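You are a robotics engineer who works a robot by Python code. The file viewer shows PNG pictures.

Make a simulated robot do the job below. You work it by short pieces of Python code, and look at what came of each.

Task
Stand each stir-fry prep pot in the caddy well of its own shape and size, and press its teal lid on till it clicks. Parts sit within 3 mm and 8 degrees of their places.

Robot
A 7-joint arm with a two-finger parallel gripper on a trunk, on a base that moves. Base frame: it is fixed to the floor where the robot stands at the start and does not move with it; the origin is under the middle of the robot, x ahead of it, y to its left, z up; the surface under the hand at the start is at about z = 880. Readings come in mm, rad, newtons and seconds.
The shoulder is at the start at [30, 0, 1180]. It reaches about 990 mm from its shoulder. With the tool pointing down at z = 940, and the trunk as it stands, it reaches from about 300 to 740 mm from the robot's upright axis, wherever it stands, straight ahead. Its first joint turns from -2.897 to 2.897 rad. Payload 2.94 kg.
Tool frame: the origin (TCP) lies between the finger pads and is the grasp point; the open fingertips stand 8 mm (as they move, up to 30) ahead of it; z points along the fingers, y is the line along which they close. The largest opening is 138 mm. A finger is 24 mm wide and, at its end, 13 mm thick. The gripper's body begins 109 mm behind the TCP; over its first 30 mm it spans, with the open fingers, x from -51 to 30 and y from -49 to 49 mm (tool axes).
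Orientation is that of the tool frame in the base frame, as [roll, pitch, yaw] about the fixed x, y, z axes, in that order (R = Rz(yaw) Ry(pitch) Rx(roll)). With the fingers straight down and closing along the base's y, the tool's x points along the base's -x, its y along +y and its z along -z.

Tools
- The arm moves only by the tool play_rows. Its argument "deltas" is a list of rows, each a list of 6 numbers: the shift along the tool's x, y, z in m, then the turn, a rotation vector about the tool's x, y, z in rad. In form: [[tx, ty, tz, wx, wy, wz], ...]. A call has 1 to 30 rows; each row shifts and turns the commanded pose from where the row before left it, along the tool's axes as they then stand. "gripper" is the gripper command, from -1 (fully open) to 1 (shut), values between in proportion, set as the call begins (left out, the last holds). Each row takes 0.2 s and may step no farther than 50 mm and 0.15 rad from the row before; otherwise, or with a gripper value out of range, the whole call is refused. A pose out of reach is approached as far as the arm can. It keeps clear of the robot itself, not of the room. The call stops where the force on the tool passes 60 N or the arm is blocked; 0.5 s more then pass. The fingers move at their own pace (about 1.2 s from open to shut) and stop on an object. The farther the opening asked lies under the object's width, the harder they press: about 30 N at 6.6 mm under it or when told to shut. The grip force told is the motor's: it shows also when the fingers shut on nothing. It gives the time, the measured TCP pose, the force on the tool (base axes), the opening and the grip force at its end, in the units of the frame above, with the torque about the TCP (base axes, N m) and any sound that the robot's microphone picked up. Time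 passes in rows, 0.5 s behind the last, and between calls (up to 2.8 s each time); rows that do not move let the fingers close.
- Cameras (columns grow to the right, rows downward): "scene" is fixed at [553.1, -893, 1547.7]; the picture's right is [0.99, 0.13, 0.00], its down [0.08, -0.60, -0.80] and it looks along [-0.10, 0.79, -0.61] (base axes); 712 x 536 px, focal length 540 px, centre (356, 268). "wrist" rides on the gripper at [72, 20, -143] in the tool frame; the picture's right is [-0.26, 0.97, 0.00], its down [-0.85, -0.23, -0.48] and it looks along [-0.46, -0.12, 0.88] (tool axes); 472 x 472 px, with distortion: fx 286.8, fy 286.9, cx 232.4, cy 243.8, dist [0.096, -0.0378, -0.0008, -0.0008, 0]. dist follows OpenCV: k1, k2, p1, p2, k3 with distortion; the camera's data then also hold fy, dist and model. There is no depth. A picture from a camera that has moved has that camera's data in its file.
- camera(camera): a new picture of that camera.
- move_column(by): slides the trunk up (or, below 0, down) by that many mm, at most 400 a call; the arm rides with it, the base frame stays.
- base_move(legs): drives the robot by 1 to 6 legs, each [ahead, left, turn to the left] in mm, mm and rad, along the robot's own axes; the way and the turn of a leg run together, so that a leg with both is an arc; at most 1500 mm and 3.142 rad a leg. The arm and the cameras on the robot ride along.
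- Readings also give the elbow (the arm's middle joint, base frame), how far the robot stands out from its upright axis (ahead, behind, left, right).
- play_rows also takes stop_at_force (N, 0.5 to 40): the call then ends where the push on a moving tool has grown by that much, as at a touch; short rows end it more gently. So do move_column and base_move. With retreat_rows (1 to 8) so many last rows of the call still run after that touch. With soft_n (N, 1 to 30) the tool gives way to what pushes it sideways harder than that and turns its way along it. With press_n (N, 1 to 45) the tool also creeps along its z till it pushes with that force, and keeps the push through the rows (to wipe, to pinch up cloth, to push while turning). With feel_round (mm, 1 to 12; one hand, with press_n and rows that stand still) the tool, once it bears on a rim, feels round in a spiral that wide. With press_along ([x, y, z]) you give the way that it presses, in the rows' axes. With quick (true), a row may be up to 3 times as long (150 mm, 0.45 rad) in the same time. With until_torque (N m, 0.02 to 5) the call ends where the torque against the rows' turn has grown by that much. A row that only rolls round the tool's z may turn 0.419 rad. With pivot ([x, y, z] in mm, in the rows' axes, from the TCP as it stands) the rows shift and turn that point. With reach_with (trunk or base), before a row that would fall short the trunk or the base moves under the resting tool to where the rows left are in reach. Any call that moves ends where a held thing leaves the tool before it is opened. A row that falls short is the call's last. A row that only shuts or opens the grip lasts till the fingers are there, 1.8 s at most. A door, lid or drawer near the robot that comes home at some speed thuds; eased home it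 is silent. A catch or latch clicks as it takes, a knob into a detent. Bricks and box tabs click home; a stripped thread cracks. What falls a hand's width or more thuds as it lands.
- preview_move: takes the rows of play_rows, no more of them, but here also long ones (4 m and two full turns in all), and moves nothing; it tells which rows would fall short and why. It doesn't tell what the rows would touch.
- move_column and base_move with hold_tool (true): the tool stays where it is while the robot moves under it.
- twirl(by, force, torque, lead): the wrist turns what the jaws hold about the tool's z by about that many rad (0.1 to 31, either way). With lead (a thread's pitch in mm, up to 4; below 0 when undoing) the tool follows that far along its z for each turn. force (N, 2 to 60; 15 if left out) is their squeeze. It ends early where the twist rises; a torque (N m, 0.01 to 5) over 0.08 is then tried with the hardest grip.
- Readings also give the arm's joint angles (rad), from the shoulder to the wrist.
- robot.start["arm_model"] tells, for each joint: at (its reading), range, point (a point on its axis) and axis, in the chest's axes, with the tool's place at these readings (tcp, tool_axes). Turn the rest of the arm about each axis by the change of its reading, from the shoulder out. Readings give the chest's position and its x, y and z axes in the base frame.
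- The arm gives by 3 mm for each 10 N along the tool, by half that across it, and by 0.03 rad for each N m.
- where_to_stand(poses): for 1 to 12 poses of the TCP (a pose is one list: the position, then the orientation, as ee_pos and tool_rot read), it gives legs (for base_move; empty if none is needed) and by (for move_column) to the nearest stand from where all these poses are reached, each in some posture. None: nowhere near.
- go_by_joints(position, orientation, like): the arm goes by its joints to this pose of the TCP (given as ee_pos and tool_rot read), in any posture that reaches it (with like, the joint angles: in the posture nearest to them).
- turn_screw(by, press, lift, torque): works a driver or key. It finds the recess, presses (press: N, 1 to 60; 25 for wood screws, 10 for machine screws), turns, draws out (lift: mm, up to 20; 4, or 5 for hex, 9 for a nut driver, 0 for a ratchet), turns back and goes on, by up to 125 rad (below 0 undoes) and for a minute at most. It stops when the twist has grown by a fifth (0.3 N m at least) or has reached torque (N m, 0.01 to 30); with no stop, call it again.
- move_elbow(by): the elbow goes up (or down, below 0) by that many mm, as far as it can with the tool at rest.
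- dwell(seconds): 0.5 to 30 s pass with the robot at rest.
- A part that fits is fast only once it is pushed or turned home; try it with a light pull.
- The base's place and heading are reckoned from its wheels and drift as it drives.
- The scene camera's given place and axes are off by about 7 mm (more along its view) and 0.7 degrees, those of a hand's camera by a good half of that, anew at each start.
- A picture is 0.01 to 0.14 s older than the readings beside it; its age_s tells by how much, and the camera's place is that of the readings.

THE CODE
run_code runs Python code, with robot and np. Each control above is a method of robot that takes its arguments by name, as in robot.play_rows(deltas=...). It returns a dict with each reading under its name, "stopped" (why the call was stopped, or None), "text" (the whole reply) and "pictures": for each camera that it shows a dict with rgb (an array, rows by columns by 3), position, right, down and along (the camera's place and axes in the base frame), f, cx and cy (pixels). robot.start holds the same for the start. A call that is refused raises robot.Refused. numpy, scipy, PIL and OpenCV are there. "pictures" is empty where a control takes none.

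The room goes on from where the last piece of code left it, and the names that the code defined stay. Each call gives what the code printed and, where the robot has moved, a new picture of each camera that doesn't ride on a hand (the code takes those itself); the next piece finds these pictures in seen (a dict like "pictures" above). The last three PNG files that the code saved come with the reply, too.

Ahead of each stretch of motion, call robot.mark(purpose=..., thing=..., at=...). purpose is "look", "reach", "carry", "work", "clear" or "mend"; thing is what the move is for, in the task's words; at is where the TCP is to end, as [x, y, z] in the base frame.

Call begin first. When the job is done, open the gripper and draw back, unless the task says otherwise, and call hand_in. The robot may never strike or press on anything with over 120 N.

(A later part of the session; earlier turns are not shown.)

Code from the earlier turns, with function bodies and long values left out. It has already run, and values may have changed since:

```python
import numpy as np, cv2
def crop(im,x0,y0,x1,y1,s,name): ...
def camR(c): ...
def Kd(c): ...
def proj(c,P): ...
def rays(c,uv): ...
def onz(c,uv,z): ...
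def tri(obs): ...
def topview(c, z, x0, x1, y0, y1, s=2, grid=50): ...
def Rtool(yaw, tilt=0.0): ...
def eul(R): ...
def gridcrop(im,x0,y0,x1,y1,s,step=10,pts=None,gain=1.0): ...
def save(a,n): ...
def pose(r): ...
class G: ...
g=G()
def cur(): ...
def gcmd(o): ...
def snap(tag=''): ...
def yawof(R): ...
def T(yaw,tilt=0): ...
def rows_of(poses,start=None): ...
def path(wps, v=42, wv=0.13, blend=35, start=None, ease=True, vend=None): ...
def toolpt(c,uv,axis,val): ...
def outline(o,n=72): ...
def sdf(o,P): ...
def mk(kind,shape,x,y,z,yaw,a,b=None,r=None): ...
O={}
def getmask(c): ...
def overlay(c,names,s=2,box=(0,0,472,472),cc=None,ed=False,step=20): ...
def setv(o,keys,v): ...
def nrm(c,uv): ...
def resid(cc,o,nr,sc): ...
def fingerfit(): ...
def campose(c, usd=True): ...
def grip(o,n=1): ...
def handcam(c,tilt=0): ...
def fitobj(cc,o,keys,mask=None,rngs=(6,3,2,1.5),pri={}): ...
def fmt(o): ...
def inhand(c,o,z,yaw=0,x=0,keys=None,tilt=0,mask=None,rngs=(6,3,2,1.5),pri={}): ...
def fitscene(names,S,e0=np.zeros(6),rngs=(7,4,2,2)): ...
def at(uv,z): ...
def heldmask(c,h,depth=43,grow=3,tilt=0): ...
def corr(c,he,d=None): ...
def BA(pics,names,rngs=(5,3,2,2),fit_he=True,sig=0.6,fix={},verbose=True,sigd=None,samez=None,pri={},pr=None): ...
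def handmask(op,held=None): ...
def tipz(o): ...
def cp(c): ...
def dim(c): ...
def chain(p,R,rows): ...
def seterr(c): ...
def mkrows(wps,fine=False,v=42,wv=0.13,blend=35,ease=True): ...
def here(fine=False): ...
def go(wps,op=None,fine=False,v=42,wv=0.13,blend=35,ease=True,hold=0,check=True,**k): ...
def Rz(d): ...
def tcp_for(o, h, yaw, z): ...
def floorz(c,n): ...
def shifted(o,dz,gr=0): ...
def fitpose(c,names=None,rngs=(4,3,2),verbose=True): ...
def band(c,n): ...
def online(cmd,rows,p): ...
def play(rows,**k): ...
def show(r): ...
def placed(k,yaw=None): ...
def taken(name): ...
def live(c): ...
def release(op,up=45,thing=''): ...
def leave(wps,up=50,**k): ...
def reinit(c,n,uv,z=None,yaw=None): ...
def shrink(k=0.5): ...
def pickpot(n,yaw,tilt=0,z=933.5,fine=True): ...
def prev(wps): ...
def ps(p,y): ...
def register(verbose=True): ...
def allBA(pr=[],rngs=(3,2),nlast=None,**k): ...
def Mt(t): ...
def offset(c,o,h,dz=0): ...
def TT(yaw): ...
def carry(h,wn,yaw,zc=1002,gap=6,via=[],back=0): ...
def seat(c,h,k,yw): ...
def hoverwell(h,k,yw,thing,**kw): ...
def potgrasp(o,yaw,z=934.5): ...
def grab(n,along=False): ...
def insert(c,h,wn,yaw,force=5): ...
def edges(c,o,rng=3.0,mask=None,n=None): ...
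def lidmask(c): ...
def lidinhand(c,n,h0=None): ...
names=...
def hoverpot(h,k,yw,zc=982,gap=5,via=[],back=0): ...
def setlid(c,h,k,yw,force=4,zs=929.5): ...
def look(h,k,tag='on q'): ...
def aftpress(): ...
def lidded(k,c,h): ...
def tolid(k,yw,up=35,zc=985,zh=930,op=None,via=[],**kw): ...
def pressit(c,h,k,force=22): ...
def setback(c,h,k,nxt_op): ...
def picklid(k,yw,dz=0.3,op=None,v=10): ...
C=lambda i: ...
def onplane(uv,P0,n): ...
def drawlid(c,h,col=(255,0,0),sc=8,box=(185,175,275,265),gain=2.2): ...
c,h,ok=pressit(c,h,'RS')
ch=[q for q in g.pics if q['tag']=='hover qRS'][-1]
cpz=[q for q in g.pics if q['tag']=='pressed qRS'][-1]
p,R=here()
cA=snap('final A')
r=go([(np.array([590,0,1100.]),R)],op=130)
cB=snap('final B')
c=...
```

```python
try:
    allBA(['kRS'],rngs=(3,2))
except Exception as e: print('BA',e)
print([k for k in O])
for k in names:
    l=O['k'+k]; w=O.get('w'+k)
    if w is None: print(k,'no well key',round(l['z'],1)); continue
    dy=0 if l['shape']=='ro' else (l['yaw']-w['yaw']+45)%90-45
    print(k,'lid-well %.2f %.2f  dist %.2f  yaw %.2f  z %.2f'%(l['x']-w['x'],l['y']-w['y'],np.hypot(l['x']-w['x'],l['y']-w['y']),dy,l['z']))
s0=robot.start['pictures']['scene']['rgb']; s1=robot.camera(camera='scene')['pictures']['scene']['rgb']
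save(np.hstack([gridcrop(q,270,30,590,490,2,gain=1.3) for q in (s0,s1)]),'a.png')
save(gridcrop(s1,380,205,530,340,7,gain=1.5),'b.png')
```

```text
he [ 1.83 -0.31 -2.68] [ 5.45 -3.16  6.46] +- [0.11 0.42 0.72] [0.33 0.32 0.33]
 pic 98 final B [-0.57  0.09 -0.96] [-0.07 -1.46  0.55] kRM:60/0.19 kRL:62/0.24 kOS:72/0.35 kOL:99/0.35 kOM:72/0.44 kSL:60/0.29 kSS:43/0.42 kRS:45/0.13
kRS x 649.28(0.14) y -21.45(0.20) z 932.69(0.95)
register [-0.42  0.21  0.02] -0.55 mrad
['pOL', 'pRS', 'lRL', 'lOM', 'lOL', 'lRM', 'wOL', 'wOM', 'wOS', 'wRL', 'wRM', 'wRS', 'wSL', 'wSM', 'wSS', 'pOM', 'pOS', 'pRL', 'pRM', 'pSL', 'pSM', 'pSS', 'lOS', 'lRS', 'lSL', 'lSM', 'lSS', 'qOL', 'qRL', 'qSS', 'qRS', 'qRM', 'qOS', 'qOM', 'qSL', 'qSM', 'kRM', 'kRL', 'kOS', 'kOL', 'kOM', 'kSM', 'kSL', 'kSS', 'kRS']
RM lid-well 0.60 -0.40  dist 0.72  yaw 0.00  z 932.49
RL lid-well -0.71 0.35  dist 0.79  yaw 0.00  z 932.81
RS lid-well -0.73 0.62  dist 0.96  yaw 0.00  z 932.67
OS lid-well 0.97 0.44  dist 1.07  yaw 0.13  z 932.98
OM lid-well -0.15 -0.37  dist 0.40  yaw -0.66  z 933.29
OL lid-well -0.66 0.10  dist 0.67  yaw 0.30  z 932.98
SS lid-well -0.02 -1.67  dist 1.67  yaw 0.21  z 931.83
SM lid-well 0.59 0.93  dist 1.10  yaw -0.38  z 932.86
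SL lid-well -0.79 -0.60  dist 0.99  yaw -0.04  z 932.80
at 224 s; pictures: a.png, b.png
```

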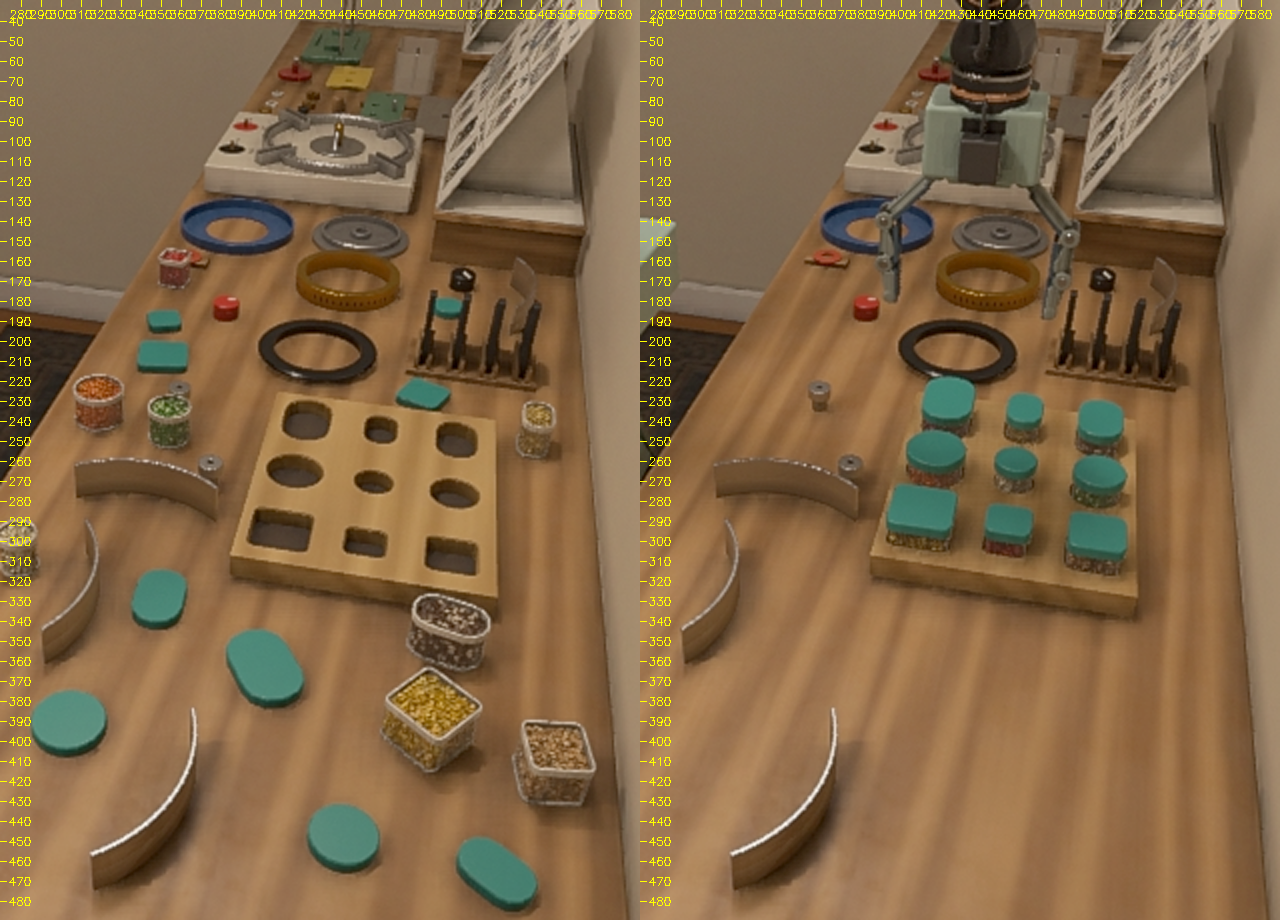

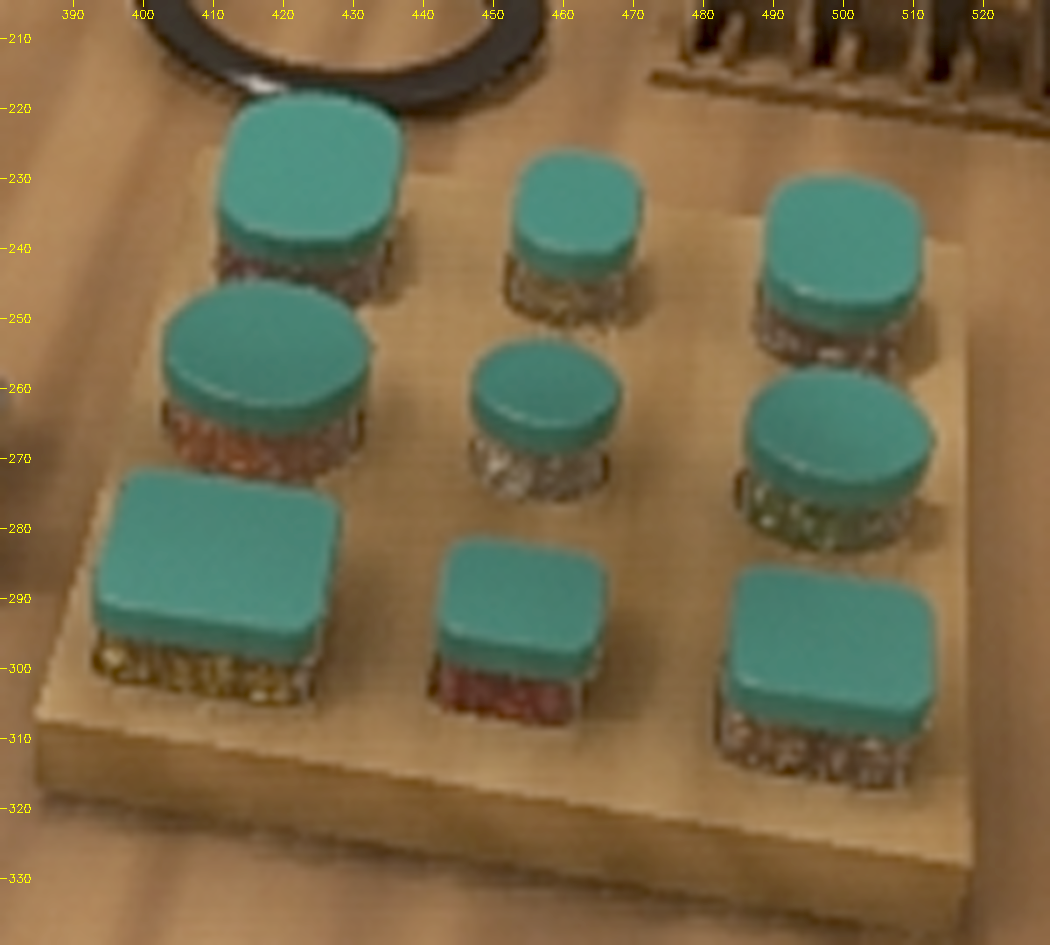

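Request:
hand_in()

```text
Handed in.
```

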